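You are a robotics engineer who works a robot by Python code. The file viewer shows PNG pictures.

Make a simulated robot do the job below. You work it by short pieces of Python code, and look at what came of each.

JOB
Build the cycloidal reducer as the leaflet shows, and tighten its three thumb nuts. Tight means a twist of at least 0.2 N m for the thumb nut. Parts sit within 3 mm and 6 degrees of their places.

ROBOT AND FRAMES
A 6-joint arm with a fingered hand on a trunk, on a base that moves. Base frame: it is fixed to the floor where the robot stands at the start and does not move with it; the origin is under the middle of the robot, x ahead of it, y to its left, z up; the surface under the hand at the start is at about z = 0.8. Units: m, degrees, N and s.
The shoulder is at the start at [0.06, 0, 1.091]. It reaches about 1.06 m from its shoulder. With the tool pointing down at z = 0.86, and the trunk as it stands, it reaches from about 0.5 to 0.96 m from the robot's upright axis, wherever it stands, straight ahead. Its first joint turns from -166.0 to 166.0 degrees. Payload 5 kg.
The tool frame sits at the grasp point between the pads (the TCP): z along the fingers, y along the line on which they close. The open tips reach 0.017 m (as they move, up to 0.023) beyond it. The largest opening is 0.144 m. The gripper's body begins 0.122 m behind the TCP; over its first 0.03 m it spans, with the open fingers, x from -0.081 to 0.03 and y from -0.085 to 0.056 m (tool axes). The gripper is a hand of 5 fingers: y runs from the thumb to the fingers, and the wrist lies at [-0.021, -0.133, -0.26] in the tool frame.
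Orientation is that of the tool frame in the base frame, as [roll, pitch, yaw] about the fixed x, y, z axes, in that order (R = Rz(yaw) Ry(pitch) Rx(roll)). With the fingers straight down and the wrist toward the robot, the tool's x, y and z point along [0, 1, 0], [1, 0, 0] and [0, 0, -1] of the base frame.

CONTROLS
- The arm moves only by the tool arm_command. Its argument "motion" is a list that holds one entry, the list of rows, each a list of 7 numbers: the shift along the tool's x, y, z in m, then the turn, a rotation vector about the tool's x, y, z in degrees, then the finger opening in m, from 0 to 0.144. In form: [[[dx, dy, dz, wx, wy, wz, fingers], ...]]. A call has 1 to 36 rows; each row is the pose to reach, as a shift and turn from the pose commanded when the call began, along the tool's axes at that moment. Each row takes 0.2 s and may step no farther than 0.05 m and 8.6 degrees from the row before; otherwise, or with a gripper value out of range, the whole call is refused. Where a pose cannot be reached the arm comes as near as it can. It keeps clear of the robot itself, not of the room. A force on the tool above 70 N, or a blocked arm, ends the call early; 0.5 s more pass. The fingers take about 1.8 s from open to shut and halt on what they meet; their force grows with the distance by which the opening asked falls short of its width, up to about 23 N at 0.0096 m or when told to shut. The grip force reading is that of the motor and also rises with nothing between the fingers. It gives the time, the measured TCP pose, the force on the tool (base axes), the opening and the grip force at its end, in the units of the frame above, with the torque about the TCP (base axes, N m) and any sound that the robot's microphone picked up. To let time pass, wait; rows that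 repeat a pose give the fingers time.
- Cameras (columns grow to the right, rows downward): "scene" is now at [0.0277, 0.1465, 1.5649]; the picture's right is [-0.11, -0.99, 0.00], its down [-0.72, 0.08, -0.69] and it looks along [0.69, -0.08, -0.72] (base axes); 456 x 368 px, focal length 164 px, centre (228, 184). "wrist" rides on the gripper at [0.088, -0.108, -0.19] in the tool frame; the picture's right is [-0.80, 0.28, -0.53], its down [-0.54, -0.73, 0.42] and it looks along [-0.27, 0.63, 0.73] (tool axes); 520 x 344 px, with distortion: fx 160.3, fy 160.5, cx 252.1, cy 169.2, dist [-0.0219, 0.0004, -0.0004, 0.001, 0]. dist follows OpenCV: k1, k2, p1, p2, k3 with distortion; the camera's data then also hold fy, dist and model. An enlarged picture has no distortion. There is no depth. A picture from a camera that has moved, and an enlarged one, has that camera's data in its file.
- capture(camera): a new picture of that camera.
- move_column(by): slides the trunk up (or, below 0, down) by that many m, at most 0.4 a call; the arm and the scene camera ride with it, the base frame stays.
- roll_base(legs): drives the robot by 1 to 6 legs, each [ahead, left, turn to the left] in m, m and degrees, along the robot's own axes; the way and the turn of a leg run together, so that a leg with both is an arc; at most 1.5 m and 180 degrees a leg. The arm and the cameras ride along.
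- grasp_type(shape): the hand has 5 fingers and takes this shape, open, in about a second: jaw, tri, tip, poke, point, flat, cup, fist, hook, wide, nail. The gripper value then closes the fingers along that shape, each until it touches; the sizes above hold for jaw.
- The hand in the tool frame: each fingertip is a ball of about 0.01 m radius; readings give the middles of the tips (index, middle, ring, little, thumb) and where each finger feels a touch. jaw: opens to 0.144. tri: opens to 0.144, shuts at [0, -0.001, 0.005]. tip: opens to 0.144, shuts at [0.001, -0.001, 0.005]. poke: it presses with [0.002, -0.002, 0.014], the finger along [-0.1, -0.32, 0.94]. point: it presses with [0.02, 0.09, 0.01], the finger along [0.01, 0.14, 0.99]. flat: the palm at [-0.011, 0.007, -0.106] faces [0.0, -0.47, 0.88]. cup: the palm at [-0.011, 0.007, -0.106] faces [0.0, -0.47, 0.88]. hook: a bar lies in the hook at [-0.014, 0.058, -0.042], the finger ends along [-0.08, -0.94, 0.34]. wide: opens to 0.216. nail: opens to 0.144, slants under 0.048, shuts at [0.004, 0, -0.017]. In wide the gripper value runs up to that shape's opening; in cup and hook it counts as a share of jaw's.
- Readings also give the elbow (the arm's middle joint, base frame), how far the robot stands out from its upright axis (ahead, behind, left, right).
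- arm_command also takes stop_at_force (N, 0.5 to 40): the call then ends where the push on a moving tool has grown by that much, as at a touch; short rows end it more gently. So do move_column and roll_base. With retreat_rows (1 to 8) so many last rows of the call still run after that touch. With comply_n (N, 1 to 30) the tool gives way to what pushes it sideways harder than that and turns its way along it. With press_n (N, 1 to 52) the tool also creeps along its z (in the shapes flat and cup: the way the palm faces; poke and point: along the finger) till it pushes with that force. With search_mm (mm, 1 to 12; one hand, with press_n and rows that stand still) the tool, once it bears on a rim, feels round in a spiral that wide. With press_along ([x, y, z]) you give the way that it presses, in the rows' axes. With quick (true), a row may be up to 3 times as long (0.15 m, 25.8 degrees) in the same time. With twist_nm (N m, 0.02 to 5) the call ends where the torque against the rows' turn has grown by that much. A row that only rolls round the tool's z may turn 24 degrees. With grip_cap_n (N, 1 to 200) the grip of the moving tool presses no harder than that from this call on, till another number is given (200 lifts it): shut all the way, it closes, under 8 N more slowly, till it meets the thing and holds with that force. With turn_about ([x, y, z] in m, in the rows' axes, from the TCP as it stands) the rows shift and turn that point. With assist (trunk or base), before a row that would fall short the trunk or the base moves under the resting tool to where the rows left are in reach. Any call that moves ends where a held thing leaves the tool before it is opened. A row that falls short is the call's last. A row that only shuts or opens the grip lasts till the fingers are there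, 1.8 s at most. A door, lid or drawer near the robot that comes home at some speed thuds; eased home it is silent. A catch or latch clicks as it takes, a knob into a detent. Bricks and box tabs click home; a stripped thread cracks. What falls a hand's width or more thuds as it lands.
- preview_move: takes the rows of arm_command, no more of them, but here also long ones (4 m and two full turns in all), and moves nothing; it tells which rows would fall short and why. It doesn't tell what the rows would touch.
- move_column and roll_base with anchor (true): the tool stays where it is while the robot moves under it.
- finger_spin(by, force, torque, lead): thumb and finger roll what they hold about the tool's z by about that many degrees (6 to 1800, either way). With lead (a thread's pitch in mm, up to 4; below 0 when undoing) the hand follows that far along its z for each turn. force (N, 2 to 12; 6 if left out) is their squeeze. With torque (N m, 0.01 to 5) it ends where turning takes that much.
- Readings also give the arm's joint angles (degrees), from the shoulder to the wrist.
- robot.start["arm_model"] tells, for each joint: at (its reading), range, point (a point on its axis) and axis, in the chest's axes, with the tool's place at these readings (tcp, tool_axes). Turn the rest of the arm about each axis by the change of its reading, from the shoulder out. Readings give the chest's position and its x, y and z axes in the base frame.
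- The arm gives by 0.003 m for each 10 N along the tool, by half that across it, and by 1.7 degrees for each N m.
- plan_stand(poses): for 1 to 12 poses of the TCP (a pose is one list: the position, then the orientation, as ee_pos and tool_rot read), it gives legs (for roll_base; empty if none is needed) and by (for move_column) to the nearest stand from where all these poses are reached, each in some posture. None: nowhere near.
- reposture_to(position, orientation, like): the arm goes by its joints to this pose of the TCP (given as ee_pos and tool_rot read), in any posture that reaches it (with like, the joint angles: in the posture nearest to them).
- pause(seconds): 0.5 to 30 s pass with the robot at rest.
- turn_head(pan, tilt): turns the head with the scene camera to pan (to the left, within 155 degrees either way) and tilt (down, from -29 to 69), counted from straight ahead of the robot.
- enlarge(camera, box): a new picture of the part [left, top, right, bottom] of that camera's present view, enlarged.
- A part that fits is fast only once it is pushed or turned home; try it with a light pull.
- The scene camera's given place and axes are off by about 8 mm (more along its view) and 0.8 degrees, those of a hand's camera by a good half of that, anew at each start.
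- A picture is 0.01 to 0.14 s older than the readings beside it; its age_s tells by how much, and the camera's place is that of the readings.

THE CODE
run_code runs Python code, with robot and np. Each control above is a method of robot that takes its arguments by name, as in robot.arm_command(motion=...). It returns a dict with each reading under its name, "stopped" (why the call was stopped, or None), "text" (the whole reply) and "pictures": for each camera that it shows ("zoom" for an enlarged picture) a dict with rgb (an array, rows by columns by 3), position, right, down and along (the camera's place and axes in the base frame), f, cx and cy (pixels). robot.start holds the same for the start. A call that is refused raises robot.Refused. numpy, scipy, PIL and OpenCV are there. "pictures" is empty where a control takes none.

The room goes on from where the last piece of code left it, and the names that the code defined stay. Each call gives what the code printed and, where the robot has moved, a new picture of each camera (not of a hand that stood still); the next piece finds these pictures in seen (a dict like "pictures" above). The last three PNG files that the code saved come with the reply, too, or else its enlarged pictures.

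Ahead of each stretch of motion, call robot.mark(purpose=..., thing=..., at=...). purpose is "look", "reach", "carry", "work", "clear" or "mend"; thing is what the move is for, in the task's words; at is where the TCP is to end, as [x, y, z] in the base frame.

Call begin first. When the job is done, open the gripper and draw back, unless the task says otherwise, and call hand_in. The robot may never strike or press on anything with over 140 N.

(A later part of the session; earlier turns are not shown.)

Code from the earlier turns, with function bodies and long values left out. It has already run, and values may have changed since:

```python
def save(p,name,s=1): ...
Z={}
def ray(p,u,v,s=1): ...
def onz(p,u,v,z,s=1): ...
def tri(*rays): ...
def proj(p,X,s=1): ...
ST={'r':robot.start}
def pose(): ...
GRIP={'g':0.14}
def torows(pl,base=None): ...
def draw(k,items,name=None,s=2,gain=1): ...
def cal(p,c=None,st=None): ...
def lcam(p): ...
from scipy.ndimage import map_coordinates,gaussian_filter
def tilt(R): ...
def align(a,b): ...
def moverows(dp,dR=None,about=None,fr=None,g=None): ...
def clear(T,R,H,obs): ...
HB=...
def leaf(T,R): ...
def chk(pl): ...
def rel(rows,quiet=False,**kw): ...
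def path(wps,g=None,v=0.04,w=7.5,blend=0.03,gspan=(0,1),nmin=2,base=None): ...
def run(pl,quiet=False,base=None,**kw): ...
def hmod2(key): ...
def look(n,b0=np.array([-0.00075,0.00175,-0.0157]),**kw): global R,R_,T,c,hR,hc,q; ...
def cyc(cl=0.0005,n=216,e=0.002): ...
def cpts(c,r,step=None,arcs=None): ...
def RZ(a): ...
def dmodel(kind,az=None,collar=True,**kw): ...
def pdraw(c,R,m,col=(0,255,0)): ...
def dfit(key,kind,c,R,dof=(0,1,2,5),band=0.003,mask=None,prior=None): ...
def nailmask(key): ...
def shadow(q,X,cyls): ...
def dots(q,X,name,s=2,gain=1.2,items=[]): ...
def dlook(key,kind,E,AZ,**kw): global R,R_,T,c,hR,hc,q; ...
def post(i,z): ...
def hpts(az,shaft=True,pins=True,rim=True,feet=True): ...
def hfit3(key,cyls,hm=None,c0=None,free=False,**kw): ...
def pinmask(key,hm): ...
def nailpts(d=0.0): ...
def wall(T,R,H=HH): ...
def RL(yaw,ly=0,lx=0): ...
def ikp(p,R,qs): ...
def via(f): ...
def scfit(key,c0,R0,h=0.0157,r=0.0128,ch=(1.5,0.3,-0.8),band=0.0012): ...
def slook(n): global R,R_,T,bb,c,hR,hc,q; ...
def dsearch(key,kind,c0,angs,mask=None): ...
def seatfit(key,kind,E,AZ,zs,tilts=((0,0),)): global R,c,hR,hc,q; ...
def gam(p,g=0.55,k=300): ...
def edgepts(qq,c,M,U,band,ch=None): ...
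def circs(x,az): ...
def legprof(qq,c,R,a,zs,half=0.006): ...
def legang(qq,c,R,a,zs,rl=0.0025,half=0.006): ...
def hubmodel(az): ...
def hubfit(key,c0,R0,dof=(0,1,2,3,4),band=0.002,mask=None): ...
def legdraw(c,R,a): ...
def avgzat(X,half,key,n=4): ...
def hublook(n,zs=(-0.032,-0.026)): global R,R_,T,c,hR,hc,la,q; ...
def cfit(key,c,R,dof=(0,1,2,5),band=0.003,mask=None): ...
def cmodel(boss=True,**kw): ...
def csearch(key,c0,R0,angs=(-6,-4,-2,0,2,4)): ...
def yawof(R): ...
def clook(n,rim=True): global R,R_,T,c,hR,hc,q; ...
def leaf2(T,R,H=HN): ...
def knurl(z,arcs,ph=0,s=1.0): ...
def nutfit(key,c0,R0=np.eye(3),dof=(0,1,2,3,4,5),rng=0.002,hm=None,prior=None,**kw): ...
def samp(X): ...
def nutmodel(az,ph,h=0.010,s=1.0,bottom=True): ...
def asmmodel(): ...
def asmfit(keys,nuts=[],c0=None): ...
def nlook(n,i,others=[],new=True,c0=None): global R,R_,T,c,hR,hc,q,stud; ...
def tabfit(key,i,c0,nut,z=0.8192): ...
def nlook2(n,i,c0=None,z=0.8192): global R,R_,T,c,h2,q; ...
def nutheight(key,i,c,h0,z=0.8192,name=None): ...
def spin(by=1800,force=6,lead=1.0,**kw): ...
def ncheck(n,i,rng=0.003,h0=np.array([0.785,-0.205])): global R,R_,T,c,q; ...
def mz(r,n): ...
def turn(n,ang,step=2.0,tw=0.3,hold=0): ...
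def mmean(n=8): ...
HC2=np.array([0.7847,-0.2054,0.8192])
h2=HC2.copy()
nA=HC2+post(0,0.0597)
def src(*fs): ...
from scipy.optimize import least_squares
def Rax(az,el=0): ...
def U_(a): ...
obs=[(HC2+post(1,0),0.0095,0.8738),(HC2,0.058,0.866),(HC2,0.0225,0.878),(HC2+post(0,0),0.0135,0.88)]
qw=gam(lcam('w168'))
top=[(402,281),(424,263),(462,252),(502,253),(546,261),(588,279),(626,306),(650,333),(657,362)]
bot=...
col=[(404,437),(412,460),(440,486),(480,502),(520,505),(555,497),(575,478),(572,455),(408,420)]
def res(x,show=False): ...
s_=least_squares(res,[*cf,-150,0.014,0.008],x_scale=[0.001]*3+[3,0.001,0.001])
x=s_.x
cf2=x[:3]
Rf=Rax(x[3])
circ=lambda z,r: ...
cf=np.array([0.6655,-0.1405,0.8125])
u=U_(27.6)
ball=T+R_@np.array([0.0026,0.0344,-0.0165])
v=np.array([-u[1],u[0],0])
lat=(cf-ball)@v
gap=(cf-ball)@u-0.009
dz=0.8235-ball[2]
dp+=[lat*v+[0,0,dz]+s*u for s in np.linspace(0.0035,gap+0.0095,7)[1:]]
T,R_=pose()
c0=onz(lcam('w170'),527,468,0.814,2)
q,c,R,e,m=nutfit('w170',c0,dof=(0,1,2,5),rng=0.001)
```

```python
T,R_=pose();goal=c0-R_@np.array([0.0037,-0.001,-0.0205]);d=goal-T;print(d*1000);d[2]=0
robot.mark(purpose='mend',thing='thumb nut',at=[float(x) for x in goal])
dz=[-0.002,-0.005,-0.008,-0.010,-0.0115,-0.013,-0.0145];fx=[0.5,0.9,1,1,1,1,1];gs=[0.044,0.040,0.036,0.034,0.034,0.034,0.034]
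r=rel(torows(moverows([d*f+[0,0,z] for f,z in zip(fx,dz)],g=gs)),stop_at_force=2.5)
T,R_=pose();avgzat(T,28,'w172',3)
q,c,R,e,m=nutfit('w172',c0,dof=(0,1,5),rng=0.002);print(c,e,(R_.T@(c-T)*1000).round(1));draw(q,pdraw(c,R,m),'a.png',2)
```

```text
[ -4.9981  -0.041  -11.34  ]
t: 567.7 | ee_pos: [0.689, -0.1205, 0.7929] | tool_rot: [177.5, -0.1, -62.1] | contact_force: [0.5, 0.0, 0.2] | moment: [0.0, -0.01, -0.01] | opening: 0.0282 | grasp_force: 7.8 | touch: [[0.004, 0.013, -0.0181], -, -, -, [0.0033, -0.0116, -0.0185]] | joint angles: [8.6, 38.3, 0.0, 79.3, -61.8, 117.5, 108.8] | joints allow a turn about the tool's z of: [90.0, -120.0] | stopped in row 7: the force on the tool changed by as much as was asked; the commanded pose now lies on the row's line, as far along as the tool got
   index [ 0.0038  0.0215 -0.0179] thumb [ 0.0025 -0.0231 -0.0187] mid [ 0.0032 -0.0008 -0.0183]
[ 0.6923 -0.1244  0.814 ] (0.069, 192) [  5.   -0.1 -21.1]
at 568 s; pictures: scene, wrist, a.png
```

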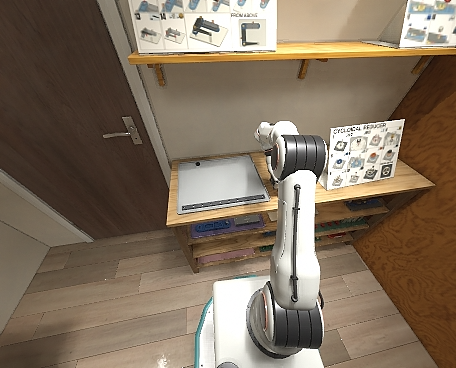

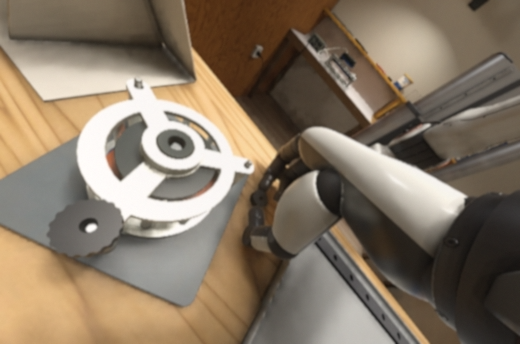

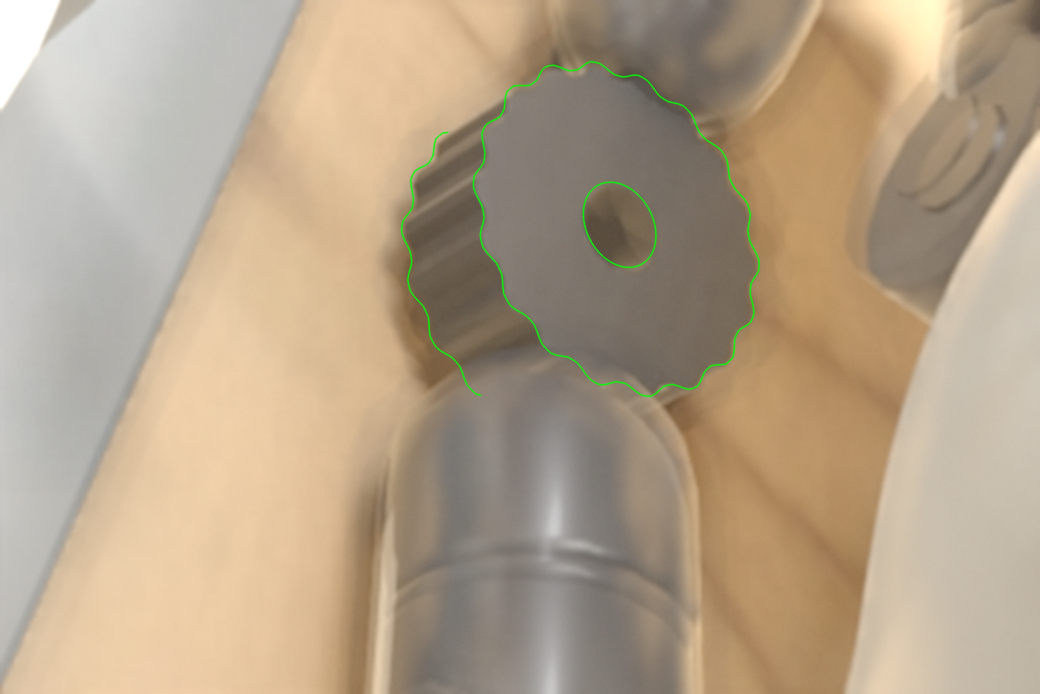

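```python
avgzat(T,28,'w173',3)
q,c,R,e,m=nutfit('w173',c0,dof=(0,1,5),rng=0.002);print(c,e,(R_.T@(c-T)*1000).round(1));draw(q,pdraw(c,R,m),'a.png',2);print(GRIP)
```

```text
[ 0.6924 -0.1241  0.814 ] (0.046, 184) [  4.8  -0.4 -21.1]
{'g': 0.034}
at 568 s; pictures: a.png
```

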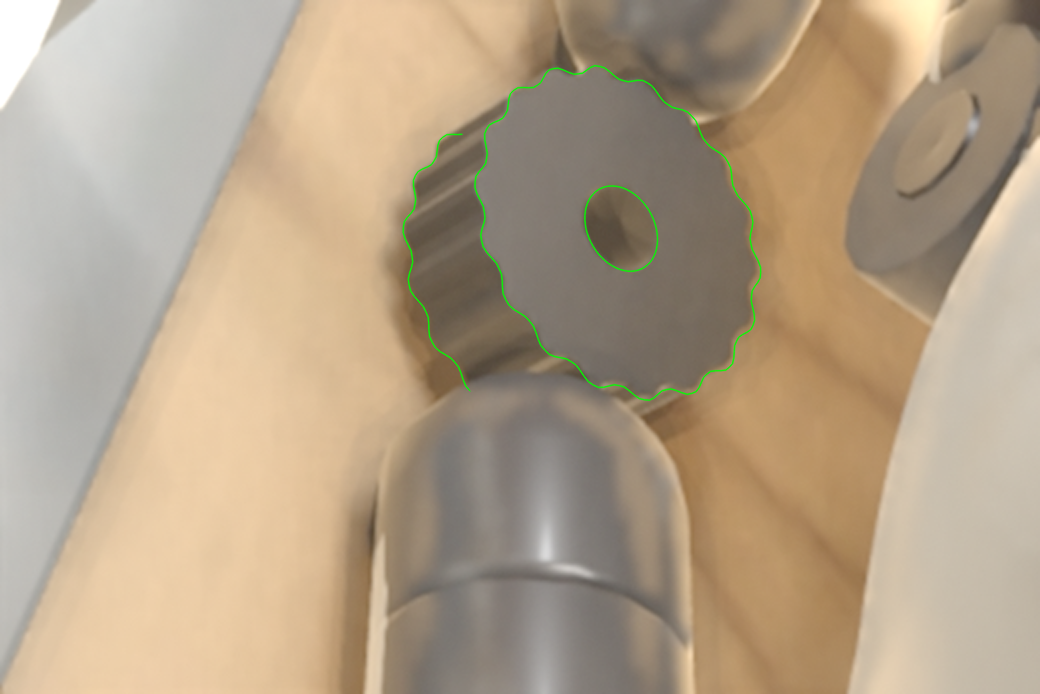

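```python
r=rel([[0.0005,0,0,0,0,0,0.0]],grip_cap_n=8,press_n=2)
if r['grasp_force']>6:
    r=rel(torows(moverows([[0,0,z] for z in(0.005,0.013,0.021)])))
    T,R_=pose();avgzat(T,28,'w174',3)
    q,c,R,e,m=nutfit('w174',T+R_@np.array([0.0035,0.0,-0.0195]),rng=0.002);print(c,e,tilt(R).round(1),(R_.T@(c-T)*1000).round(1));draw(q,pdraw(c,R,m),'a.png',2)
```

```text
t: 568.7 | ee_pos: [0.6895, -0.1204, 0.7939] | tool_rot: [177.4, -0.2, -62.3] | contact_force: [-1.3, -0.4, 2.2] | moment: [0.04, -0.04, -0.01] | opening: 0.0218 | grasp_force: 7.2 | touch: [[0.0051, 0.0127, -0.0117], -, -, -, [0.0032, -0.0137, -0.0149]] | joint angles: [8.6, 38.2, 0.0, 79.3, -61.9, 117.6, 108.7] | joints allow a turn about the tool's z of: [90.0, -120.0]
   index [ 0.0027  0.0207 -0.0147] thumb [ 0.0033 -0.0215 -0.0177] mid [ 0.003  -0.0004 -0.0162]
t: 569.8 | ee_pos: [0.6882, -0.1202, 0.8147] | tool_rot: [177.6, -0.1, -62.2] | contact_force: [-0.3, -0.3, -0.3] | moment: [0.06, 0.04, 0.02] | opening: 0.0198 | grasp_force: 7.9 | touch: [[0.0043, 0.012, -0.0159], -, -, -, [0.0031, -0.0131, -0.0186]] | joint angles: [8.6, 37.0, 0.0, 78.3, -63.7, 120.5, 106.1] | joints allow a turn about the tool's z of: [90.0, -120.0]
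   index [ 0.0039  0.0195 -0.0165] thumb [ 0.0025 -0.0217 -0.017 ] mid [ 0.0032 -0.0011 -0.0168]
[ 0.6896 -0.1238  0.8327] (0.019, 200) [-0.1  0.1] [  3.8   1.2 -18. ]
at 570 s; pictures: scene, wrist, a.png
```

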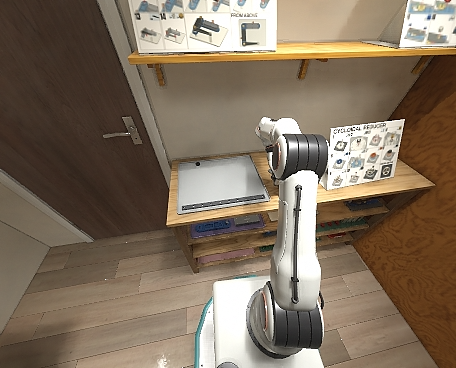

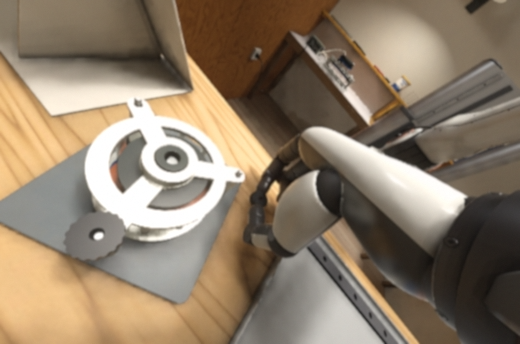

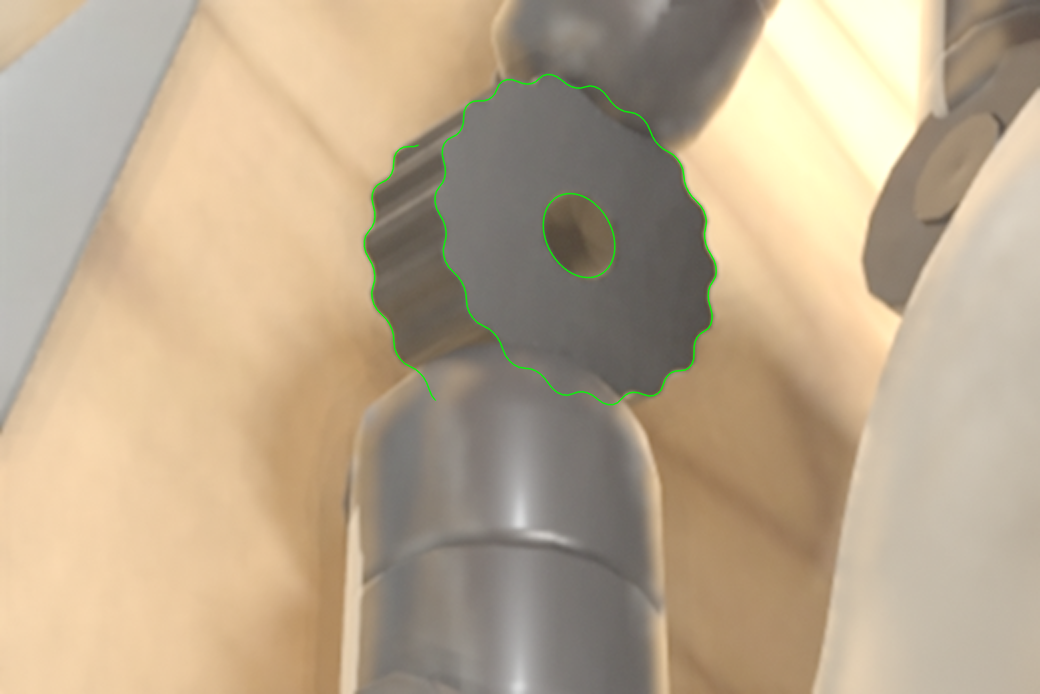

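```python
NI={'c':np.array([0.0047,0.0,-0.0198]),'R':R_.T@np.eye(3)}
SB=HC2+post(1,0.0543)
Rn=RL(50,0,2.6);P=SB+[0,0,0.014+0.004]-Rn@NI['c'];T,R_=pose()
pl=path([(T+[0,0,0.068],RL(-25,0,2.6)),(P+[-0.008,0.008,0.014],RL(30,0,2.6)),(P,Rn)],v=0.025,w=8,blend=0.012,base=(T,R_))
chk(pl)
for p,R,g in pl: print(p.round(4),round(yawof(R)),round(clear(p,R,np.r_[nailpts(-0.006),[[0.0047,0,-0.0128,0.0135]]],obs)*1000),round(clear(p,R,HB,obs)*1000),leaf(p,R))
q0=np.array(ST['r']['joint angles'],float)
for yaw in (50,30,0,-30,-60):
    Rn_=RL(yaw,0,2.6);P_=SB+[0,0,0.012]-Rn_@NI['c'];q0,e=ikp(P_,Rn_,q0);print(yaw,q0.round(0),round(e,2),'leaf',leaf(P_,Rn_),round(clear(P_,Rn_,nailpts(-0.006),obs[1:])*1000))
```

```text
n 16 end [ 20.   5. 115. -38.  29.  37.   0.] j4max 115.0 j6min 29.0 step 11.0 leaflet 73
[ 0.6882 -0.1202  0.8194] -60 33 17 175
[ 0.6882 -0.1202  0.8324] -53 33 19 170
[ 0.6882 -0.1202  0.8465] -45 33 29 166
[ 0.6882 -0.1202  0.8607] -37 33 41 163
[ 0.6882 -0.1202  0.8748] -29 36 54 161
[ 0.69   -0.1228  0.8829] -22 36 61 157
[ 0.6942 -0.1288  0.8833] -14 30 61 152
[ 0.6983 -0.1347  0.8837] -6 25 61 147
[ 0.7025 -0.1406  0.8842] 2 20 61 144
[ 0.7066 -0.1466  0.8846] 9 16 61 141
[ 0.7108 -0.1525  0.885 ] 17 13 60 130
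[ 0.7149 -0.1585  0.8854] 25 11 60 114
[ 0.7187 -0.1634  0.8839] 33 9 58 97
[ 0.7218 -0.1665  0.8785] 40 4 53 84
[ 0.7247 -0.1694  0.8735] 47 -1 48 75
[ 0.7257 -0.1704  0.8717] 50 -3 46 73
50 [ 20.   6.   0. 115. -39.  28.  38.] 0.0 leaf 73 4
30 [ 14.   9.   0. 112. -58.  46.  66.] 0.0 leaf 92 8
0 [  9.  18.   0. 100. -66.  75.  81.] 0.0 leaf 115 8
-30 [  8.  29.   0.  83. -69. 103.  88.] 0.0 leaf 112 13
-60 [ 11.  42.   0.  64. -75. 133.  90.] 0.0 leaf 125 7
at 570 s; pictures: none, as the robot has not moved
```

```python
robot.mark(purpose='mend',thing='thumb nut',at=[float(x) for x in P])
r=run(pl)
def nlook3(n,i,back=0.0025):
    global cN,h2,q,R
    T,R_=pose();avgzat(T,28,n,3)
    q,c,R,e,m=nutfit(n,T+R_@(NI['c']+[-0.001,0.0012,0.002]),align([0,0,1],(R_@NI['R'])[:,2]))
    dn=q['position']-c;dn/=np.linalg.norm(dn);cN=c+back*dn
    h2,e2=tabfit(n,i,h2,cN,0.8192);print('nut in tool',(R_.T@(cN-T)*1000).round(1),'tilt',tilt(R).round(1),e,'| housing',h2,e2,'bottom from the tip',((cN-[0,0,0.014]-h2-post(i,0.0543))*1000).round(2),'cam az',round(np.degrees(np.arctan2(dn[1],dn[0]))))
    s=h2+post(i,0);d=cN-q['position'];t=((s-q['position'])[:2]@d[:2])/(d[:2]@d[:2]);print('   by ray',((q['position']+t*d-s)*1000).round(2))
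    draw(q,pdraw(c,R,m),'a.png',2)
h2=HC2.copy();nlook3('w176',1)
avgzat(HC2+[0,0,0.045],80,'w176c',3);c1,R1,X=asmfit(['w176c'],[nA,cN],HC2);dots(lcam('w176c'),X,'c.png',gain=1);print('by the whole cover',((cN-[0,0,0.014]-c1-post(1,0.0543))*1000).round(2))
```

```text
t: 573.4 | ee_pos: [0.7266, -0.171, 0.873] | tool_rot: [177.6, 0.4, 50.1] | contact_force: [-0.3, -0.4, -0.8] | moment: [0.02, 0.02, -0.01] | opening: 0.0198 | grasp_force: 7.8 | touch: [[0.0037, 0.0122, -0.0158], -, -, -, [0.0032, -0.0129, -0.0183]] | joint angles: [20.2, 5.7, 0.0, 114.4, -38.1, 29.4, 36.0] | joints allow a turn about the tool's z of: [210.0, 0.0]
   index [ 0.0039  0.0195 -0.0165] thumb [ 0.0025 -0.0217 -0.017 ] mid [ 0.0032 -0.0011 -0.0168]
nut in tool [  4.9  -0.1 -19.8] tilt [-0.1  0.1] (0.026, 205) | housing [ 0.7861 -0.2058  0.8192] (0.041, 58) bottom from the tip [-0.3   0.09  5.27] cam az 103
   by ray [-0.27 -0.06 73.39]
assembly [ 0.7839 -0.2032  0.8192] 0.91 (0.108, 224) [0.1  0.17 0.22]
by the whole cover [ 1.85 -2.55  5.29]
at 573 s; pictures: scene, wrist, b.png, a.png, c.png
```

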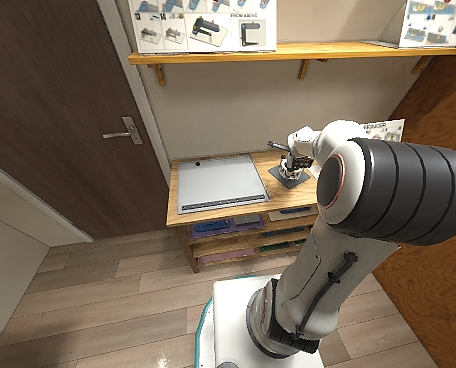

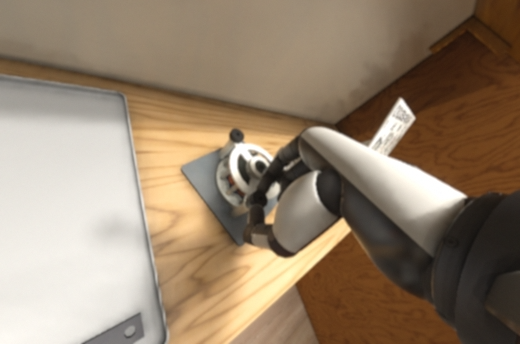

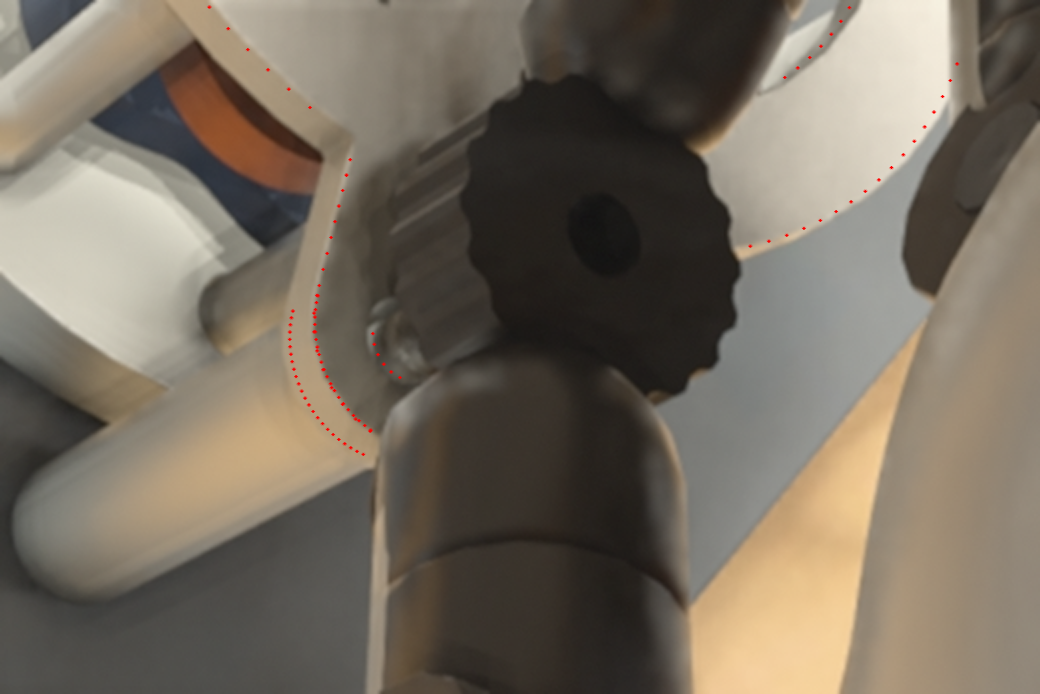

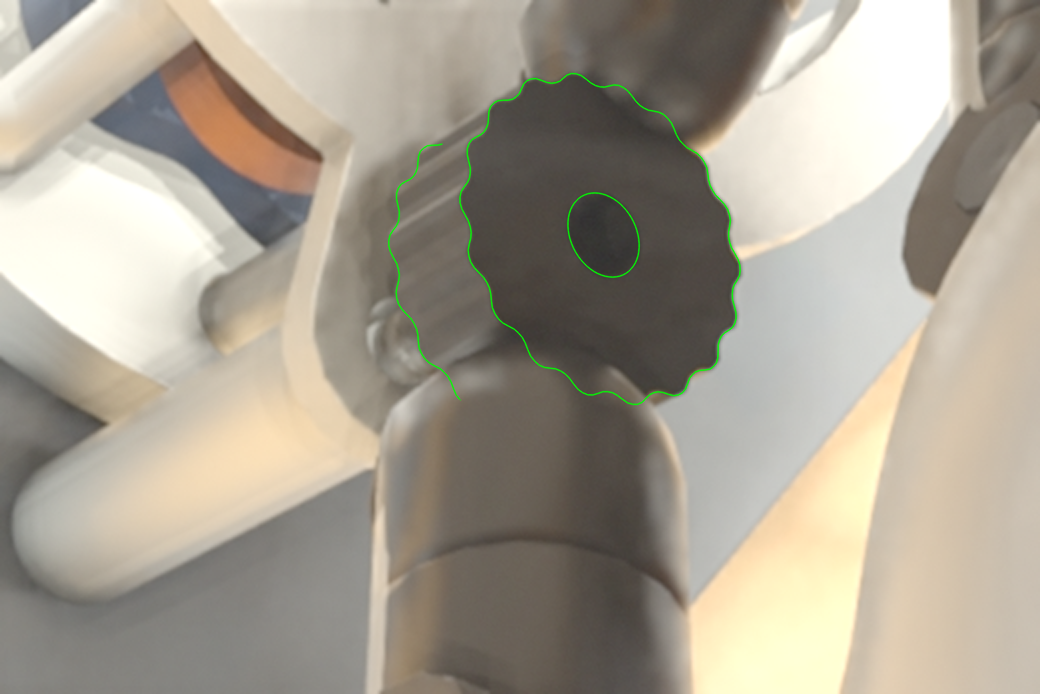

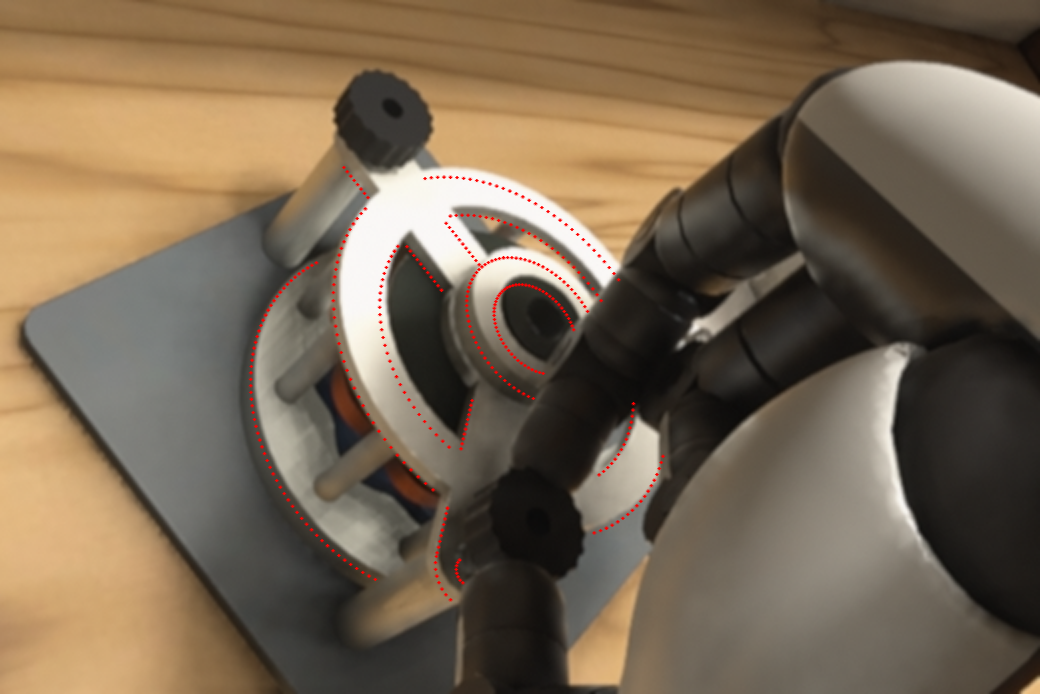

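```python
d=np.array([0.0002,0.0003,0])
dz=[-0.0015,-0.0035,-0.005,-0.0062,-0.0074,-0.0086,-0.0098,-0.011]
r=rel(torows(moverows([d+[0,0,z] for z in dz])),stop_at_force=2.5)
nlook3('w177',1)
```

```text
t: 575.1 | ee_pos: [0.7269, -0.1698, 0.8668] | tool_rot: [177.5, 0.1, 50.0] | contact_force: [1.4, -0.4, 1.5] | moment: [-0.04, 0.03, 0.01] | opening: 0.02 | grasp_force: 8.1 | touch: [[0.0034, 0.0113, -0.0163], -, -, -, [0.004, -0.0132, -0.0176]] | joint angles: [20.1, 6.0, 0.0, 114.8, -38.7, 28.7, 37.4] | joints allow a turn about the tool's z of: [210.0, 0.0] | stopped in row 6: the force on the tool changed by as much as was asked; the commanded pose now lies on the row's line, as far along as the tool got
   index [ 0.0039  0.0195 -0.0165] thumb [ 0.0044 -0.0205 -0.0178] mid [ 0.0042 -0.0005 -0.0171]
nut in tool [  5.4   0.1 -20.5] tilt [-0.1 -0.9] (0.021, 197) | housing [ 0.787  -0.2066  0.8192] (0.023, 24) bottom from the tip [-0.55  2.3  -0.25] cam az 104
   by ray [ 0.01  0.   65.4 ]
at 575 s; pictures: scene, wrist, b.png, a.png
```

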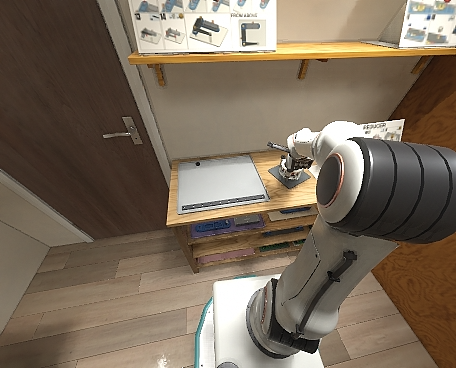

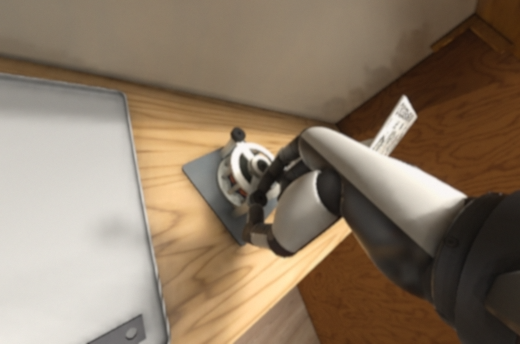

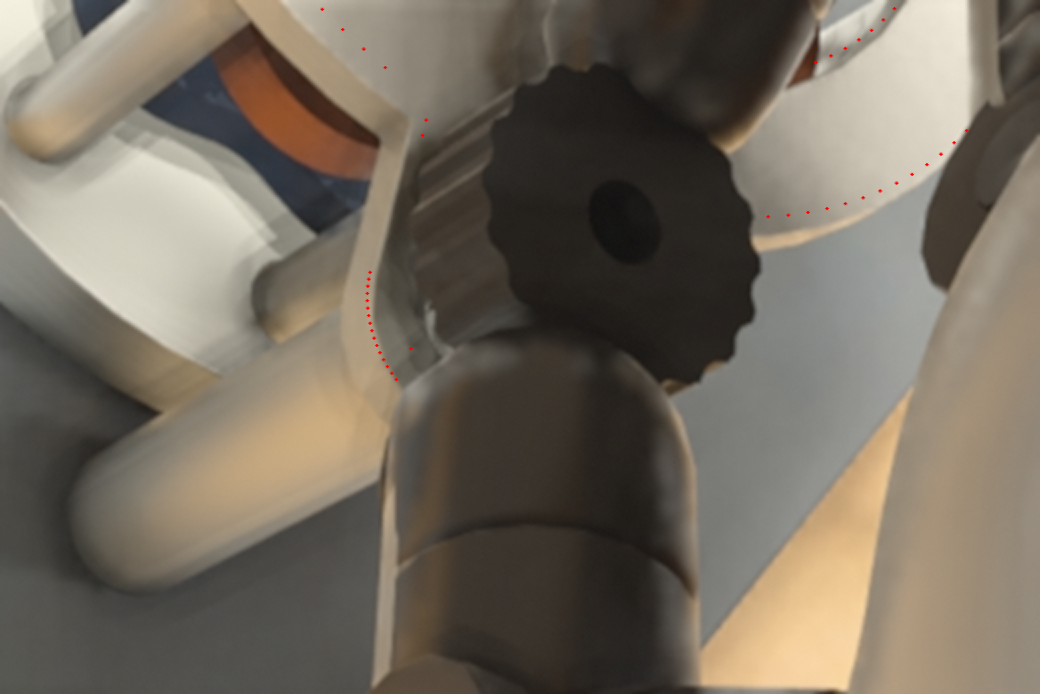

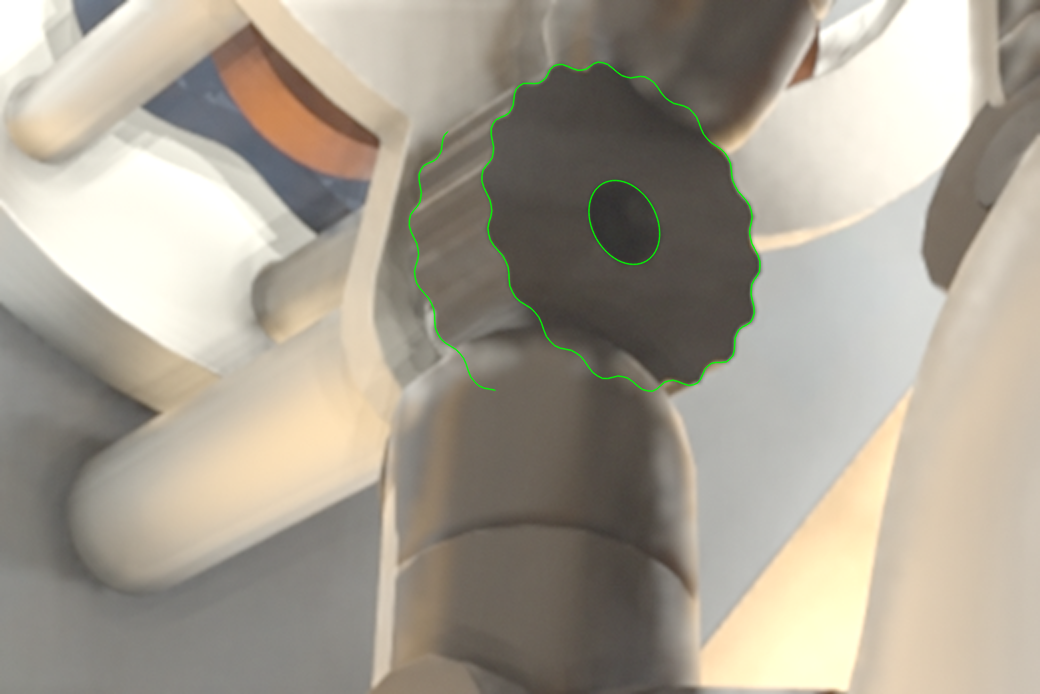

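```python
def tabfit2(key,i,c0,nut,z=0.8192,rng=0.003,name='b.png'):
    q=gam(lcam(key),0.8,260);hm=nailmask(key);c=np.r_[c0[:2],z];p=post(i,0);v=q['position']-c-p;az=np.degrees(np.arctan2(v[1],v[0]));a=25.35+120*i;da=(az-a+180)%360-180
    m=[x for x in asmmodel()[:-1]]+[(*cpts(p+[0,0,0.046],0.0089,4,[(a-90,a+90)]),0)]
    lo,hi=max(-90,da-80),min(90,da+80)
    if hi-lo>8: m.append((*cpts(p+[0,0,0.042],0.0089,4,[(a+lo,a+hi)]),0))
    def mk(u0,X): return hm(u0,X)&shadow(q,X,[(nut,0.0138,nut[2]-0.0105,nut[2]+0.0005),(c,0.0225,c[2]+0.047,c[2]+0.0552)])
    M=np.concatenate([x[0] for x in m]);U=np.concatenate([x[1] for x in m]);u=proj(q,c+M);k=mk(None,c+M)&(u[:,0]>12)&(u[:,0]<507)&(u[:,1]>12)&(u[:,1]<334);M,U=M[k],U[k]
    g=gaussian_filter(q['rgb'].mean(2),0.7);f=lambda Y:map_coordinates(g,proj(q,Y)[:,::-1].T,order=1,mode='nearest')
    st=np.arange(-rng,rng+1e-6,0.0002);S=[(np.minimum(np.abs(f(c+[dx,dy,0]+M+0.0003*U)-f(c+[dx,dy,0]+M-0.0003*U)),25).sum(),dx,dy) for dx in st for dy in st]
    s,dx,dy=max(S);c1,R1,e,sd=fitpts(q,c+[dx,dy,0],np.eye(3),m,band=0.0005,it=3,dof=(0,1),mask=mk)
    X=c1+np.concatenate([x[0] for x in m])
    if name: dots(q,X[mk(None,X)],name,gain=1)
    return c1,e
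def byray(key,cN,h,i):
    q=lcam(key);s=h+post(i,0);d=cN-q['position'];t=((s-q['position'])[:2]@d[:2])/(d[:2]@d[:2]);return ((q['position']+t*d-s)*1000).round(2)
h2,e2=tabfit2('w177',1,HC2,cN);print(h2,e2,((cN-[0,0,0.014]-h2-post(1,0.0543))*1000).round(2),byray('w177',cN,h2,1))
tabfit=lambda key,i,c0,nut,z=0.8192:tabfit2(key,i,c0,nut,z)
```

```text
[ 0.7853 -0.204   0.8192] (0.055, 47) [ 1.23 -0.28 -0.25] [ 1.1   0.27 68.69]
at 575 s; pictures: b.png
```

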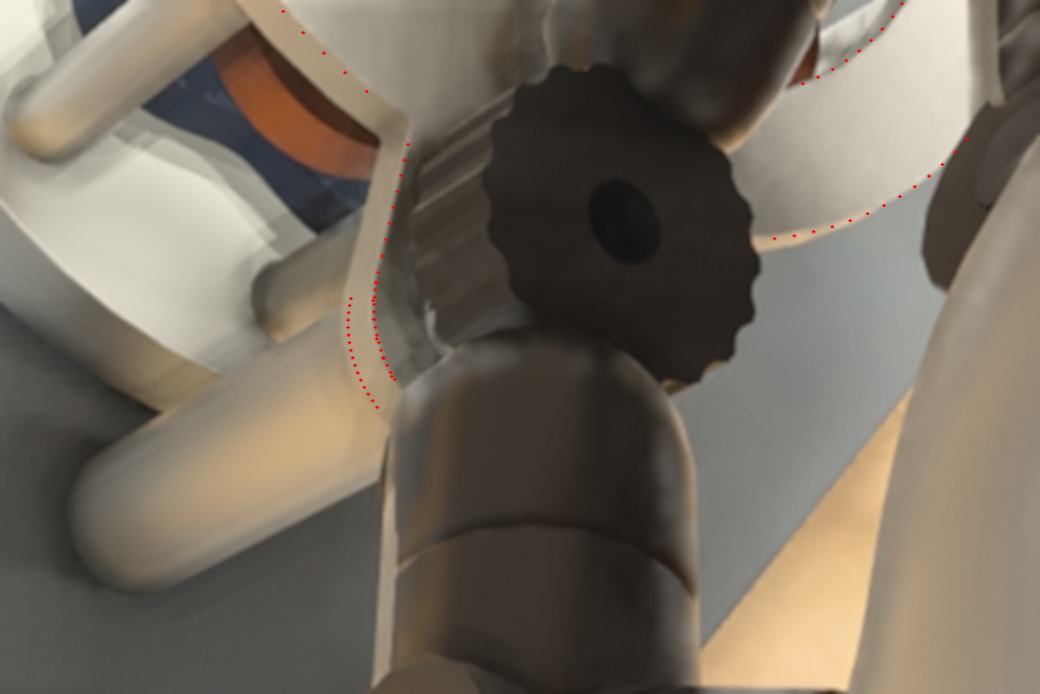

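```python
def postfit(key,i,c0,zs=(0.002,0.036),z=0.8192,r0=0.007,name='b.png'):
    """offset of the post's axis across the camera's ray, from both its outlines"""
    q=gam(lcam(key),0.8,260);g=gaussian_filter(q['rgb'].astype(float),(0.6,0.6,0));s=np.r_[c0[:2],z]+post(i,0);v=q['position']-s;v[2]=0;v/=np.linalg.norm(v);w=np.array([-v[1],v[0],0]);hm=nailmask(key)
    out=[];P=[]
    for sg in(-1,1):
        L=[]
        for zz in np.arange(*zs,0.001):
            t=np.arange(r0-0.0025,r0+0.0025,0.00005);X=s+[0,0,zz]+sg*t[:,None]*w;u=proj(q,X)
            if not hm(None,X[[0,-1]]).all() or u.min()<2 or u[:,1].max()>344: continue
            I=np.stack([map_coordinates(g[...,k],u[:,::-1].T,order=1) for k in range(3)],1);G=np.linalg.norm(np.gradient(gaussian_filter(I,(2,0)),axis=0),axis=1);j=G.argmax();L.append(t[j]);P.append(X[j])
        out.append(np.array(L))
    if name: dots(q,np.array(P),name,gain=1)
    return s,w,[(np.median(L).round(5),len(L),(np.median(np.abs(L-np.median(L)))).round(5)) for L in out]
for k,nm in(('w176','a.png'),('w177','b.png')):
    T,R_=Z[k]['tcp'],Z[k]['R'];q,c,R,e,m=nutfit(k,T+R_@(NI['c']+[-0.001,0.0012,0.002]))
    s,w,o=postfit(k,1,HC2,name=nm);mid=(o[1][0]-o[0][0])/2;print(k,o,w.round(2),'nut from the post axis across the ray',round(((c-s)@w-mid)*1000,2),'in tool',(R_.T@(c-T)*1000).round(2))
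```

```text
w176 [(np.float64(0.00795), 34, np.float64(0.00065)), (np.float64(0.00635), 25, np.float64(0.0))] [-0.97 -0.22  0.  ] nut from the post axis across the ray -0.19 in tool [  3.86   1.19 -17.82]
w177 [(np.float64(0.00787), 34, np.float64(0.00067)), (np.float64(0.0065), 17, np.float64(0.0))] [-0.97 -0.22  0.  ] nut from the post axis across the ray -1.33 in tool [  4.46   1.35 -18.57]
at 575 s; pictures: a.png, b.png
```

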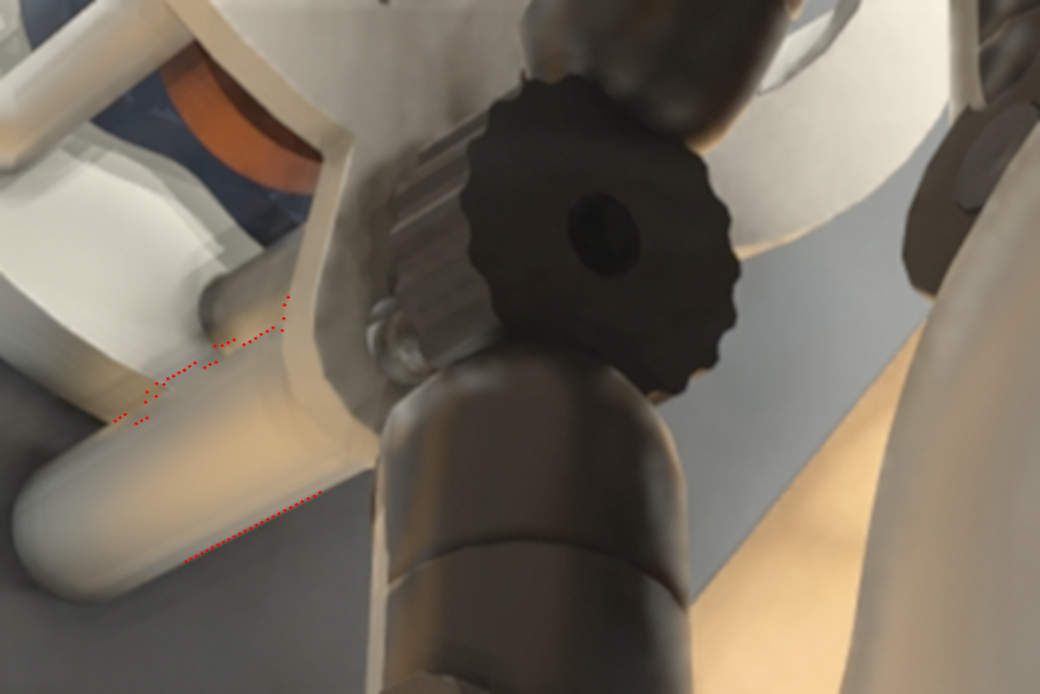

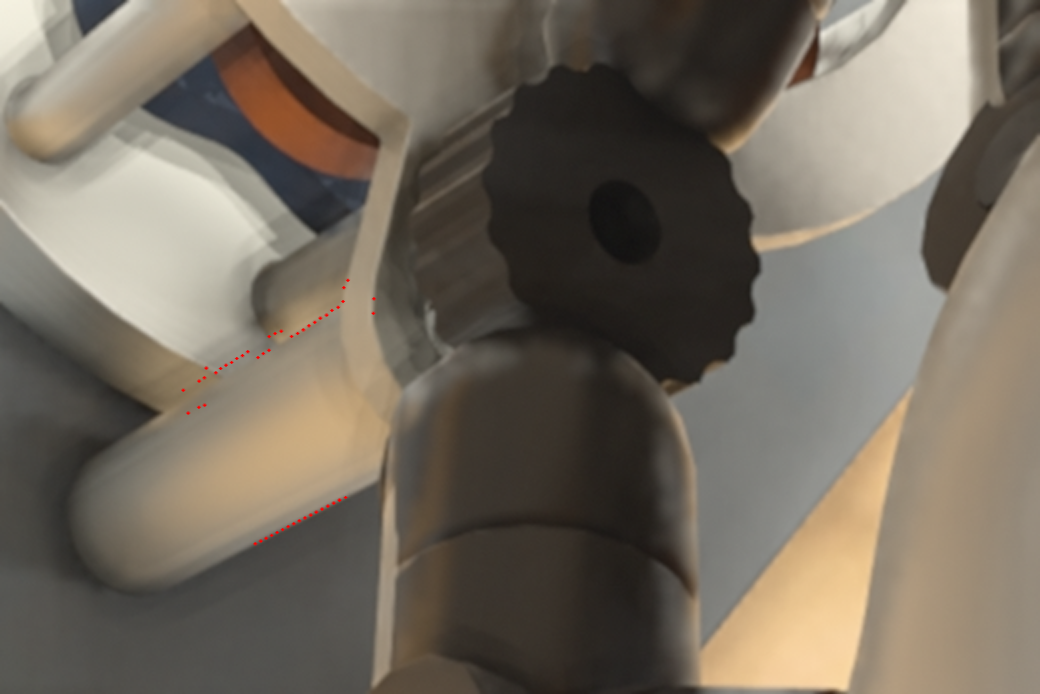

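```python
d=np.array([-0.0013,0.0,0])
dz=[0.0003,0.0,-0.001,-0.002,-0.003,-0.004,-0.005]
r=rel(torows(moverows([d+[0,0,z] for z in dz])),stop_at_force=2.5)
def nlook4(n,i,back=0.0025,side=1):
    global cN,h2,q,R
    T,R_=pose();avgzat(T,28,n,3)
    q,c,R,e,m=nutfit(n,T+R_@(NI['c']+[-0.001,0.0012,0.002]),align([0,0,1],(R_@NI['R'])[:,2]))
    dn=q['position']-c;dn/=np.linalg.norm(dn);cN=c+back*dn
    h2,e2=tabfit2(n,i,HC2,cN);print('nut in tool',(R_.T@(cN-T)*1000).round(1),'tilt',tilt(R).round(1),e,'| housing',h2,e2,'bottom from the tip',((cN-[0,0,0.014]-h2-post(i,0.0543))*1000).round(2),'cam az',round(np.degrees(np.arctan2(dn[1],dn[0]))),'by ray',byray(n,cN,h2,i))
    try:
        s,w,o=postfit(n,i,HC2,name=None);print('   post',o,w.round(2),'across',[round(((cN-s)@w-x)*1000,2) for x in(0.007-o[0][0],o[1][0]-0.007)])
    except Exception as ex: print(ex)
    draw(q,pdraw(c,R,m),'a.png',2)
nlook4('w180',1)
```

```text
t: 576.6 | ee_pos: [0.7257, -0.1711, 0.8653] | tool_rot: [177.5, 0.2, 49.9] | contact_force: [-0.8, 2.2, -1.2] | moment: [-0.07, -0.03, 0.01] | opening: 0.019 | grasp_force: 8.1 | touch: [[0.0044, 0.0121, -0.0164], -, -, -, [0.0028, -0.0135, -0.0183]] | joint angles: [20.0, 6.0, 0.0, 115.1, -39.3, 28.3, 38.1] | joints allow a turn about the tool's z of: [210.0, 0.0] | stopped in row 5: the force on the tool changed by as much as was asked; the commanded pose now lies on the row's line, as far along as the tool got
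   index [ 0.0038  0.0185 -0.0159] thumb [ 0.0036 -0.0223 -0.0184] mid [ 0.0037 -0.0019 -0.0171]
nut in tool [  5.1  -0.9 -20. ] tilt [-0.4 -0.4] (0.018, 198) | housing [ 0.785  -0.2063  0.8192] (0.066, 38) bottom from the tip [-0.63  1.1  -2.29] cam az 103 by ray [-0.35 -0.08 64.65]
   post [(np.float64(0.00725), 34, np.float64(0.0005)), (np.float64(0.00725), 20, np.float64(0.0))] [-0.97 -0.23  0.  ] across [np.float64(0.5), np.float64(0.0)]
at 577 s; pictures: scene, wrist, b.png, a.png
```

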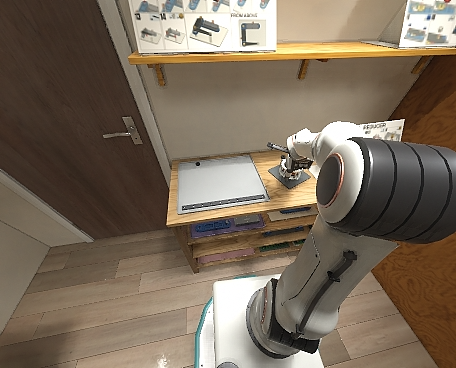

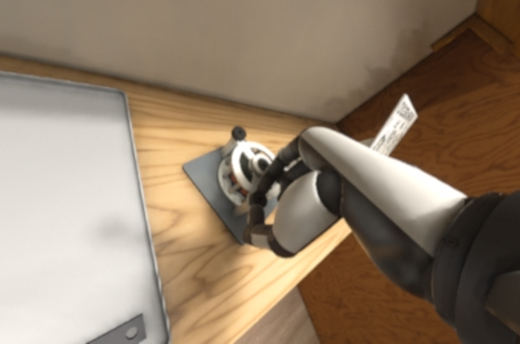

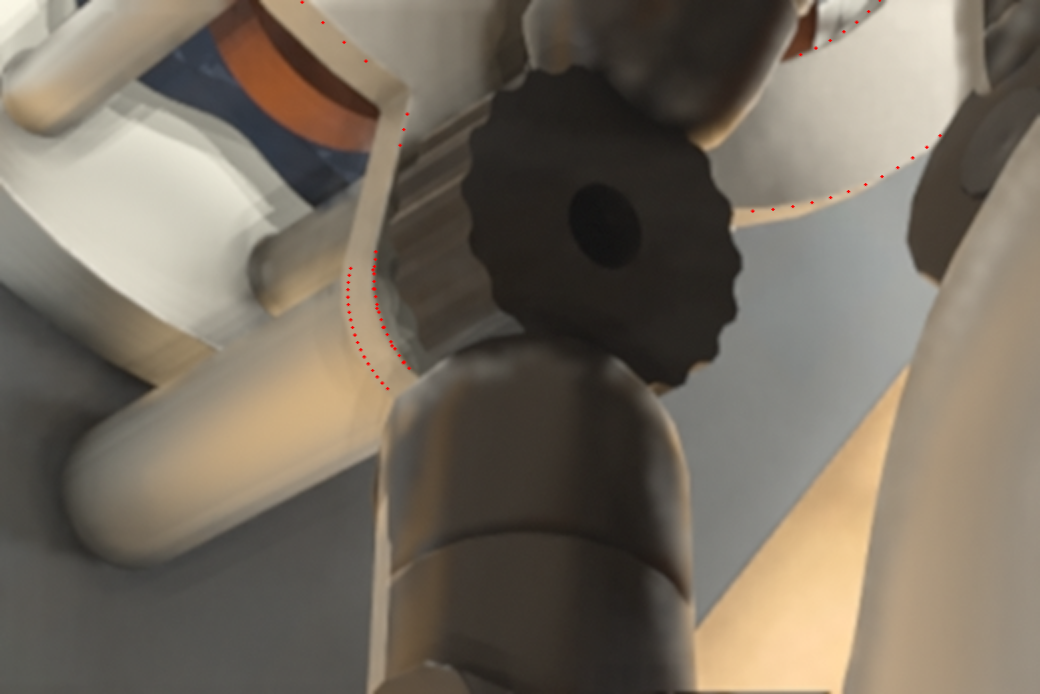

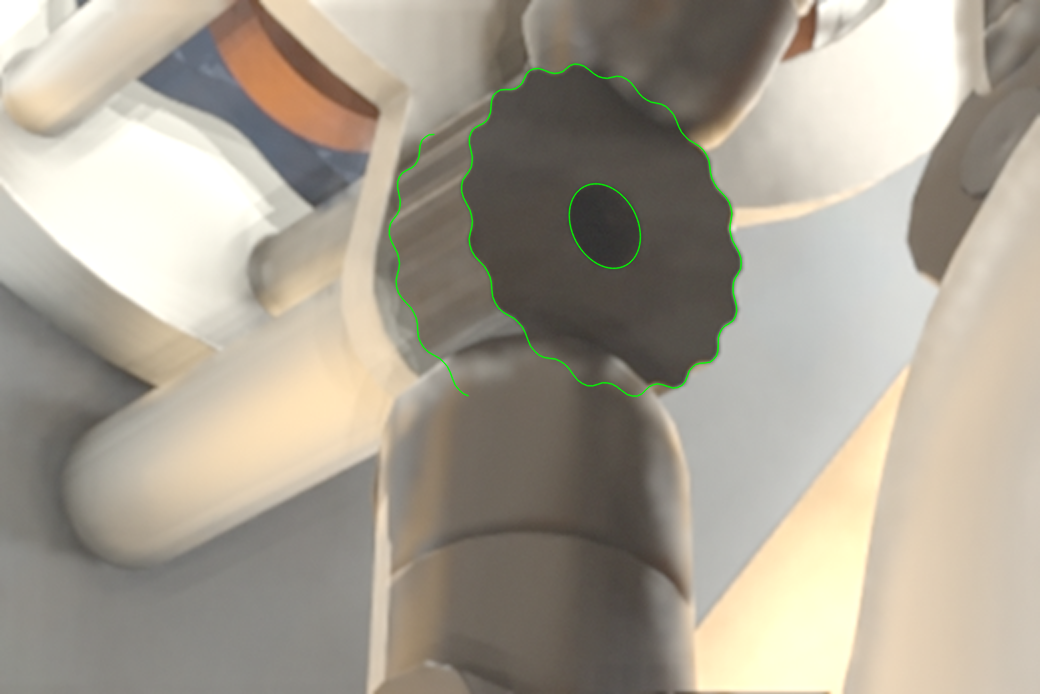

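```python
T,R_=pose();ax=T+R_@np.array([0.0046,-0.0002,-0.020]);sh=np.array([-0.0004,0.0007,0])
robot.mark(purpose='work',thing='thumb nut',at=[float(x) for x in T])
fr=np.r_[0,0.02,np.linspace(0.07,0.95,15),0.99,1]
r=rel(torows(moverows([sh]*len(fr),RZ(-95),ax,list(fr))),press_n=3)
nlook4('w181',1)
```

```text
t: 580.8 | ee_pos: [0.7238, -0.1632, 0.8641] | tool_rot: [177.6, 0.0, -44.9] | contact_force: [-0.6, 0.6, 3.3] | moment: [-0.03, 0.0, 0.04] | opening: 0.0195 | grasp_force: 8.1 | touch: [[0.0035, 0.0121, -0.0158], -, -, -, [0.0037, -0.0124, -0.018]] | joint angles: [9.6, 35.5, 0.0, 73.6, -70.8, 117.4, 89.7] | joints allow a turn about the tool's z of: [40.0, -100.0]
   index [ 0.0042  0.0199 -0.0158] thumb [ 0.0036 -0.0223 -0.0184] mid [ 0.0039 -0.0012 -0.0171]
nut in tool [  4.5   0.1 -20.4] tilt [-0.4  0.2] (0.027, 198) | housing [ 0.7838 -0.2053  0.8192] (0.033, 50) bottom from the tip [ 0.43  0.29 -3.03] cam az 9 by ray [-0.03  0.22 64.74]
   post [(np.float64(0.00547), 34, np.float64(0.00077)), (np.float64(0.00735), 18, np.float64(0.0))] [-0.15  0.99  0.  ] across [np.float64(-1.1), np.float64(0.08)]
at 581 s; pictures: scene, wrist, b.png, a.png
```

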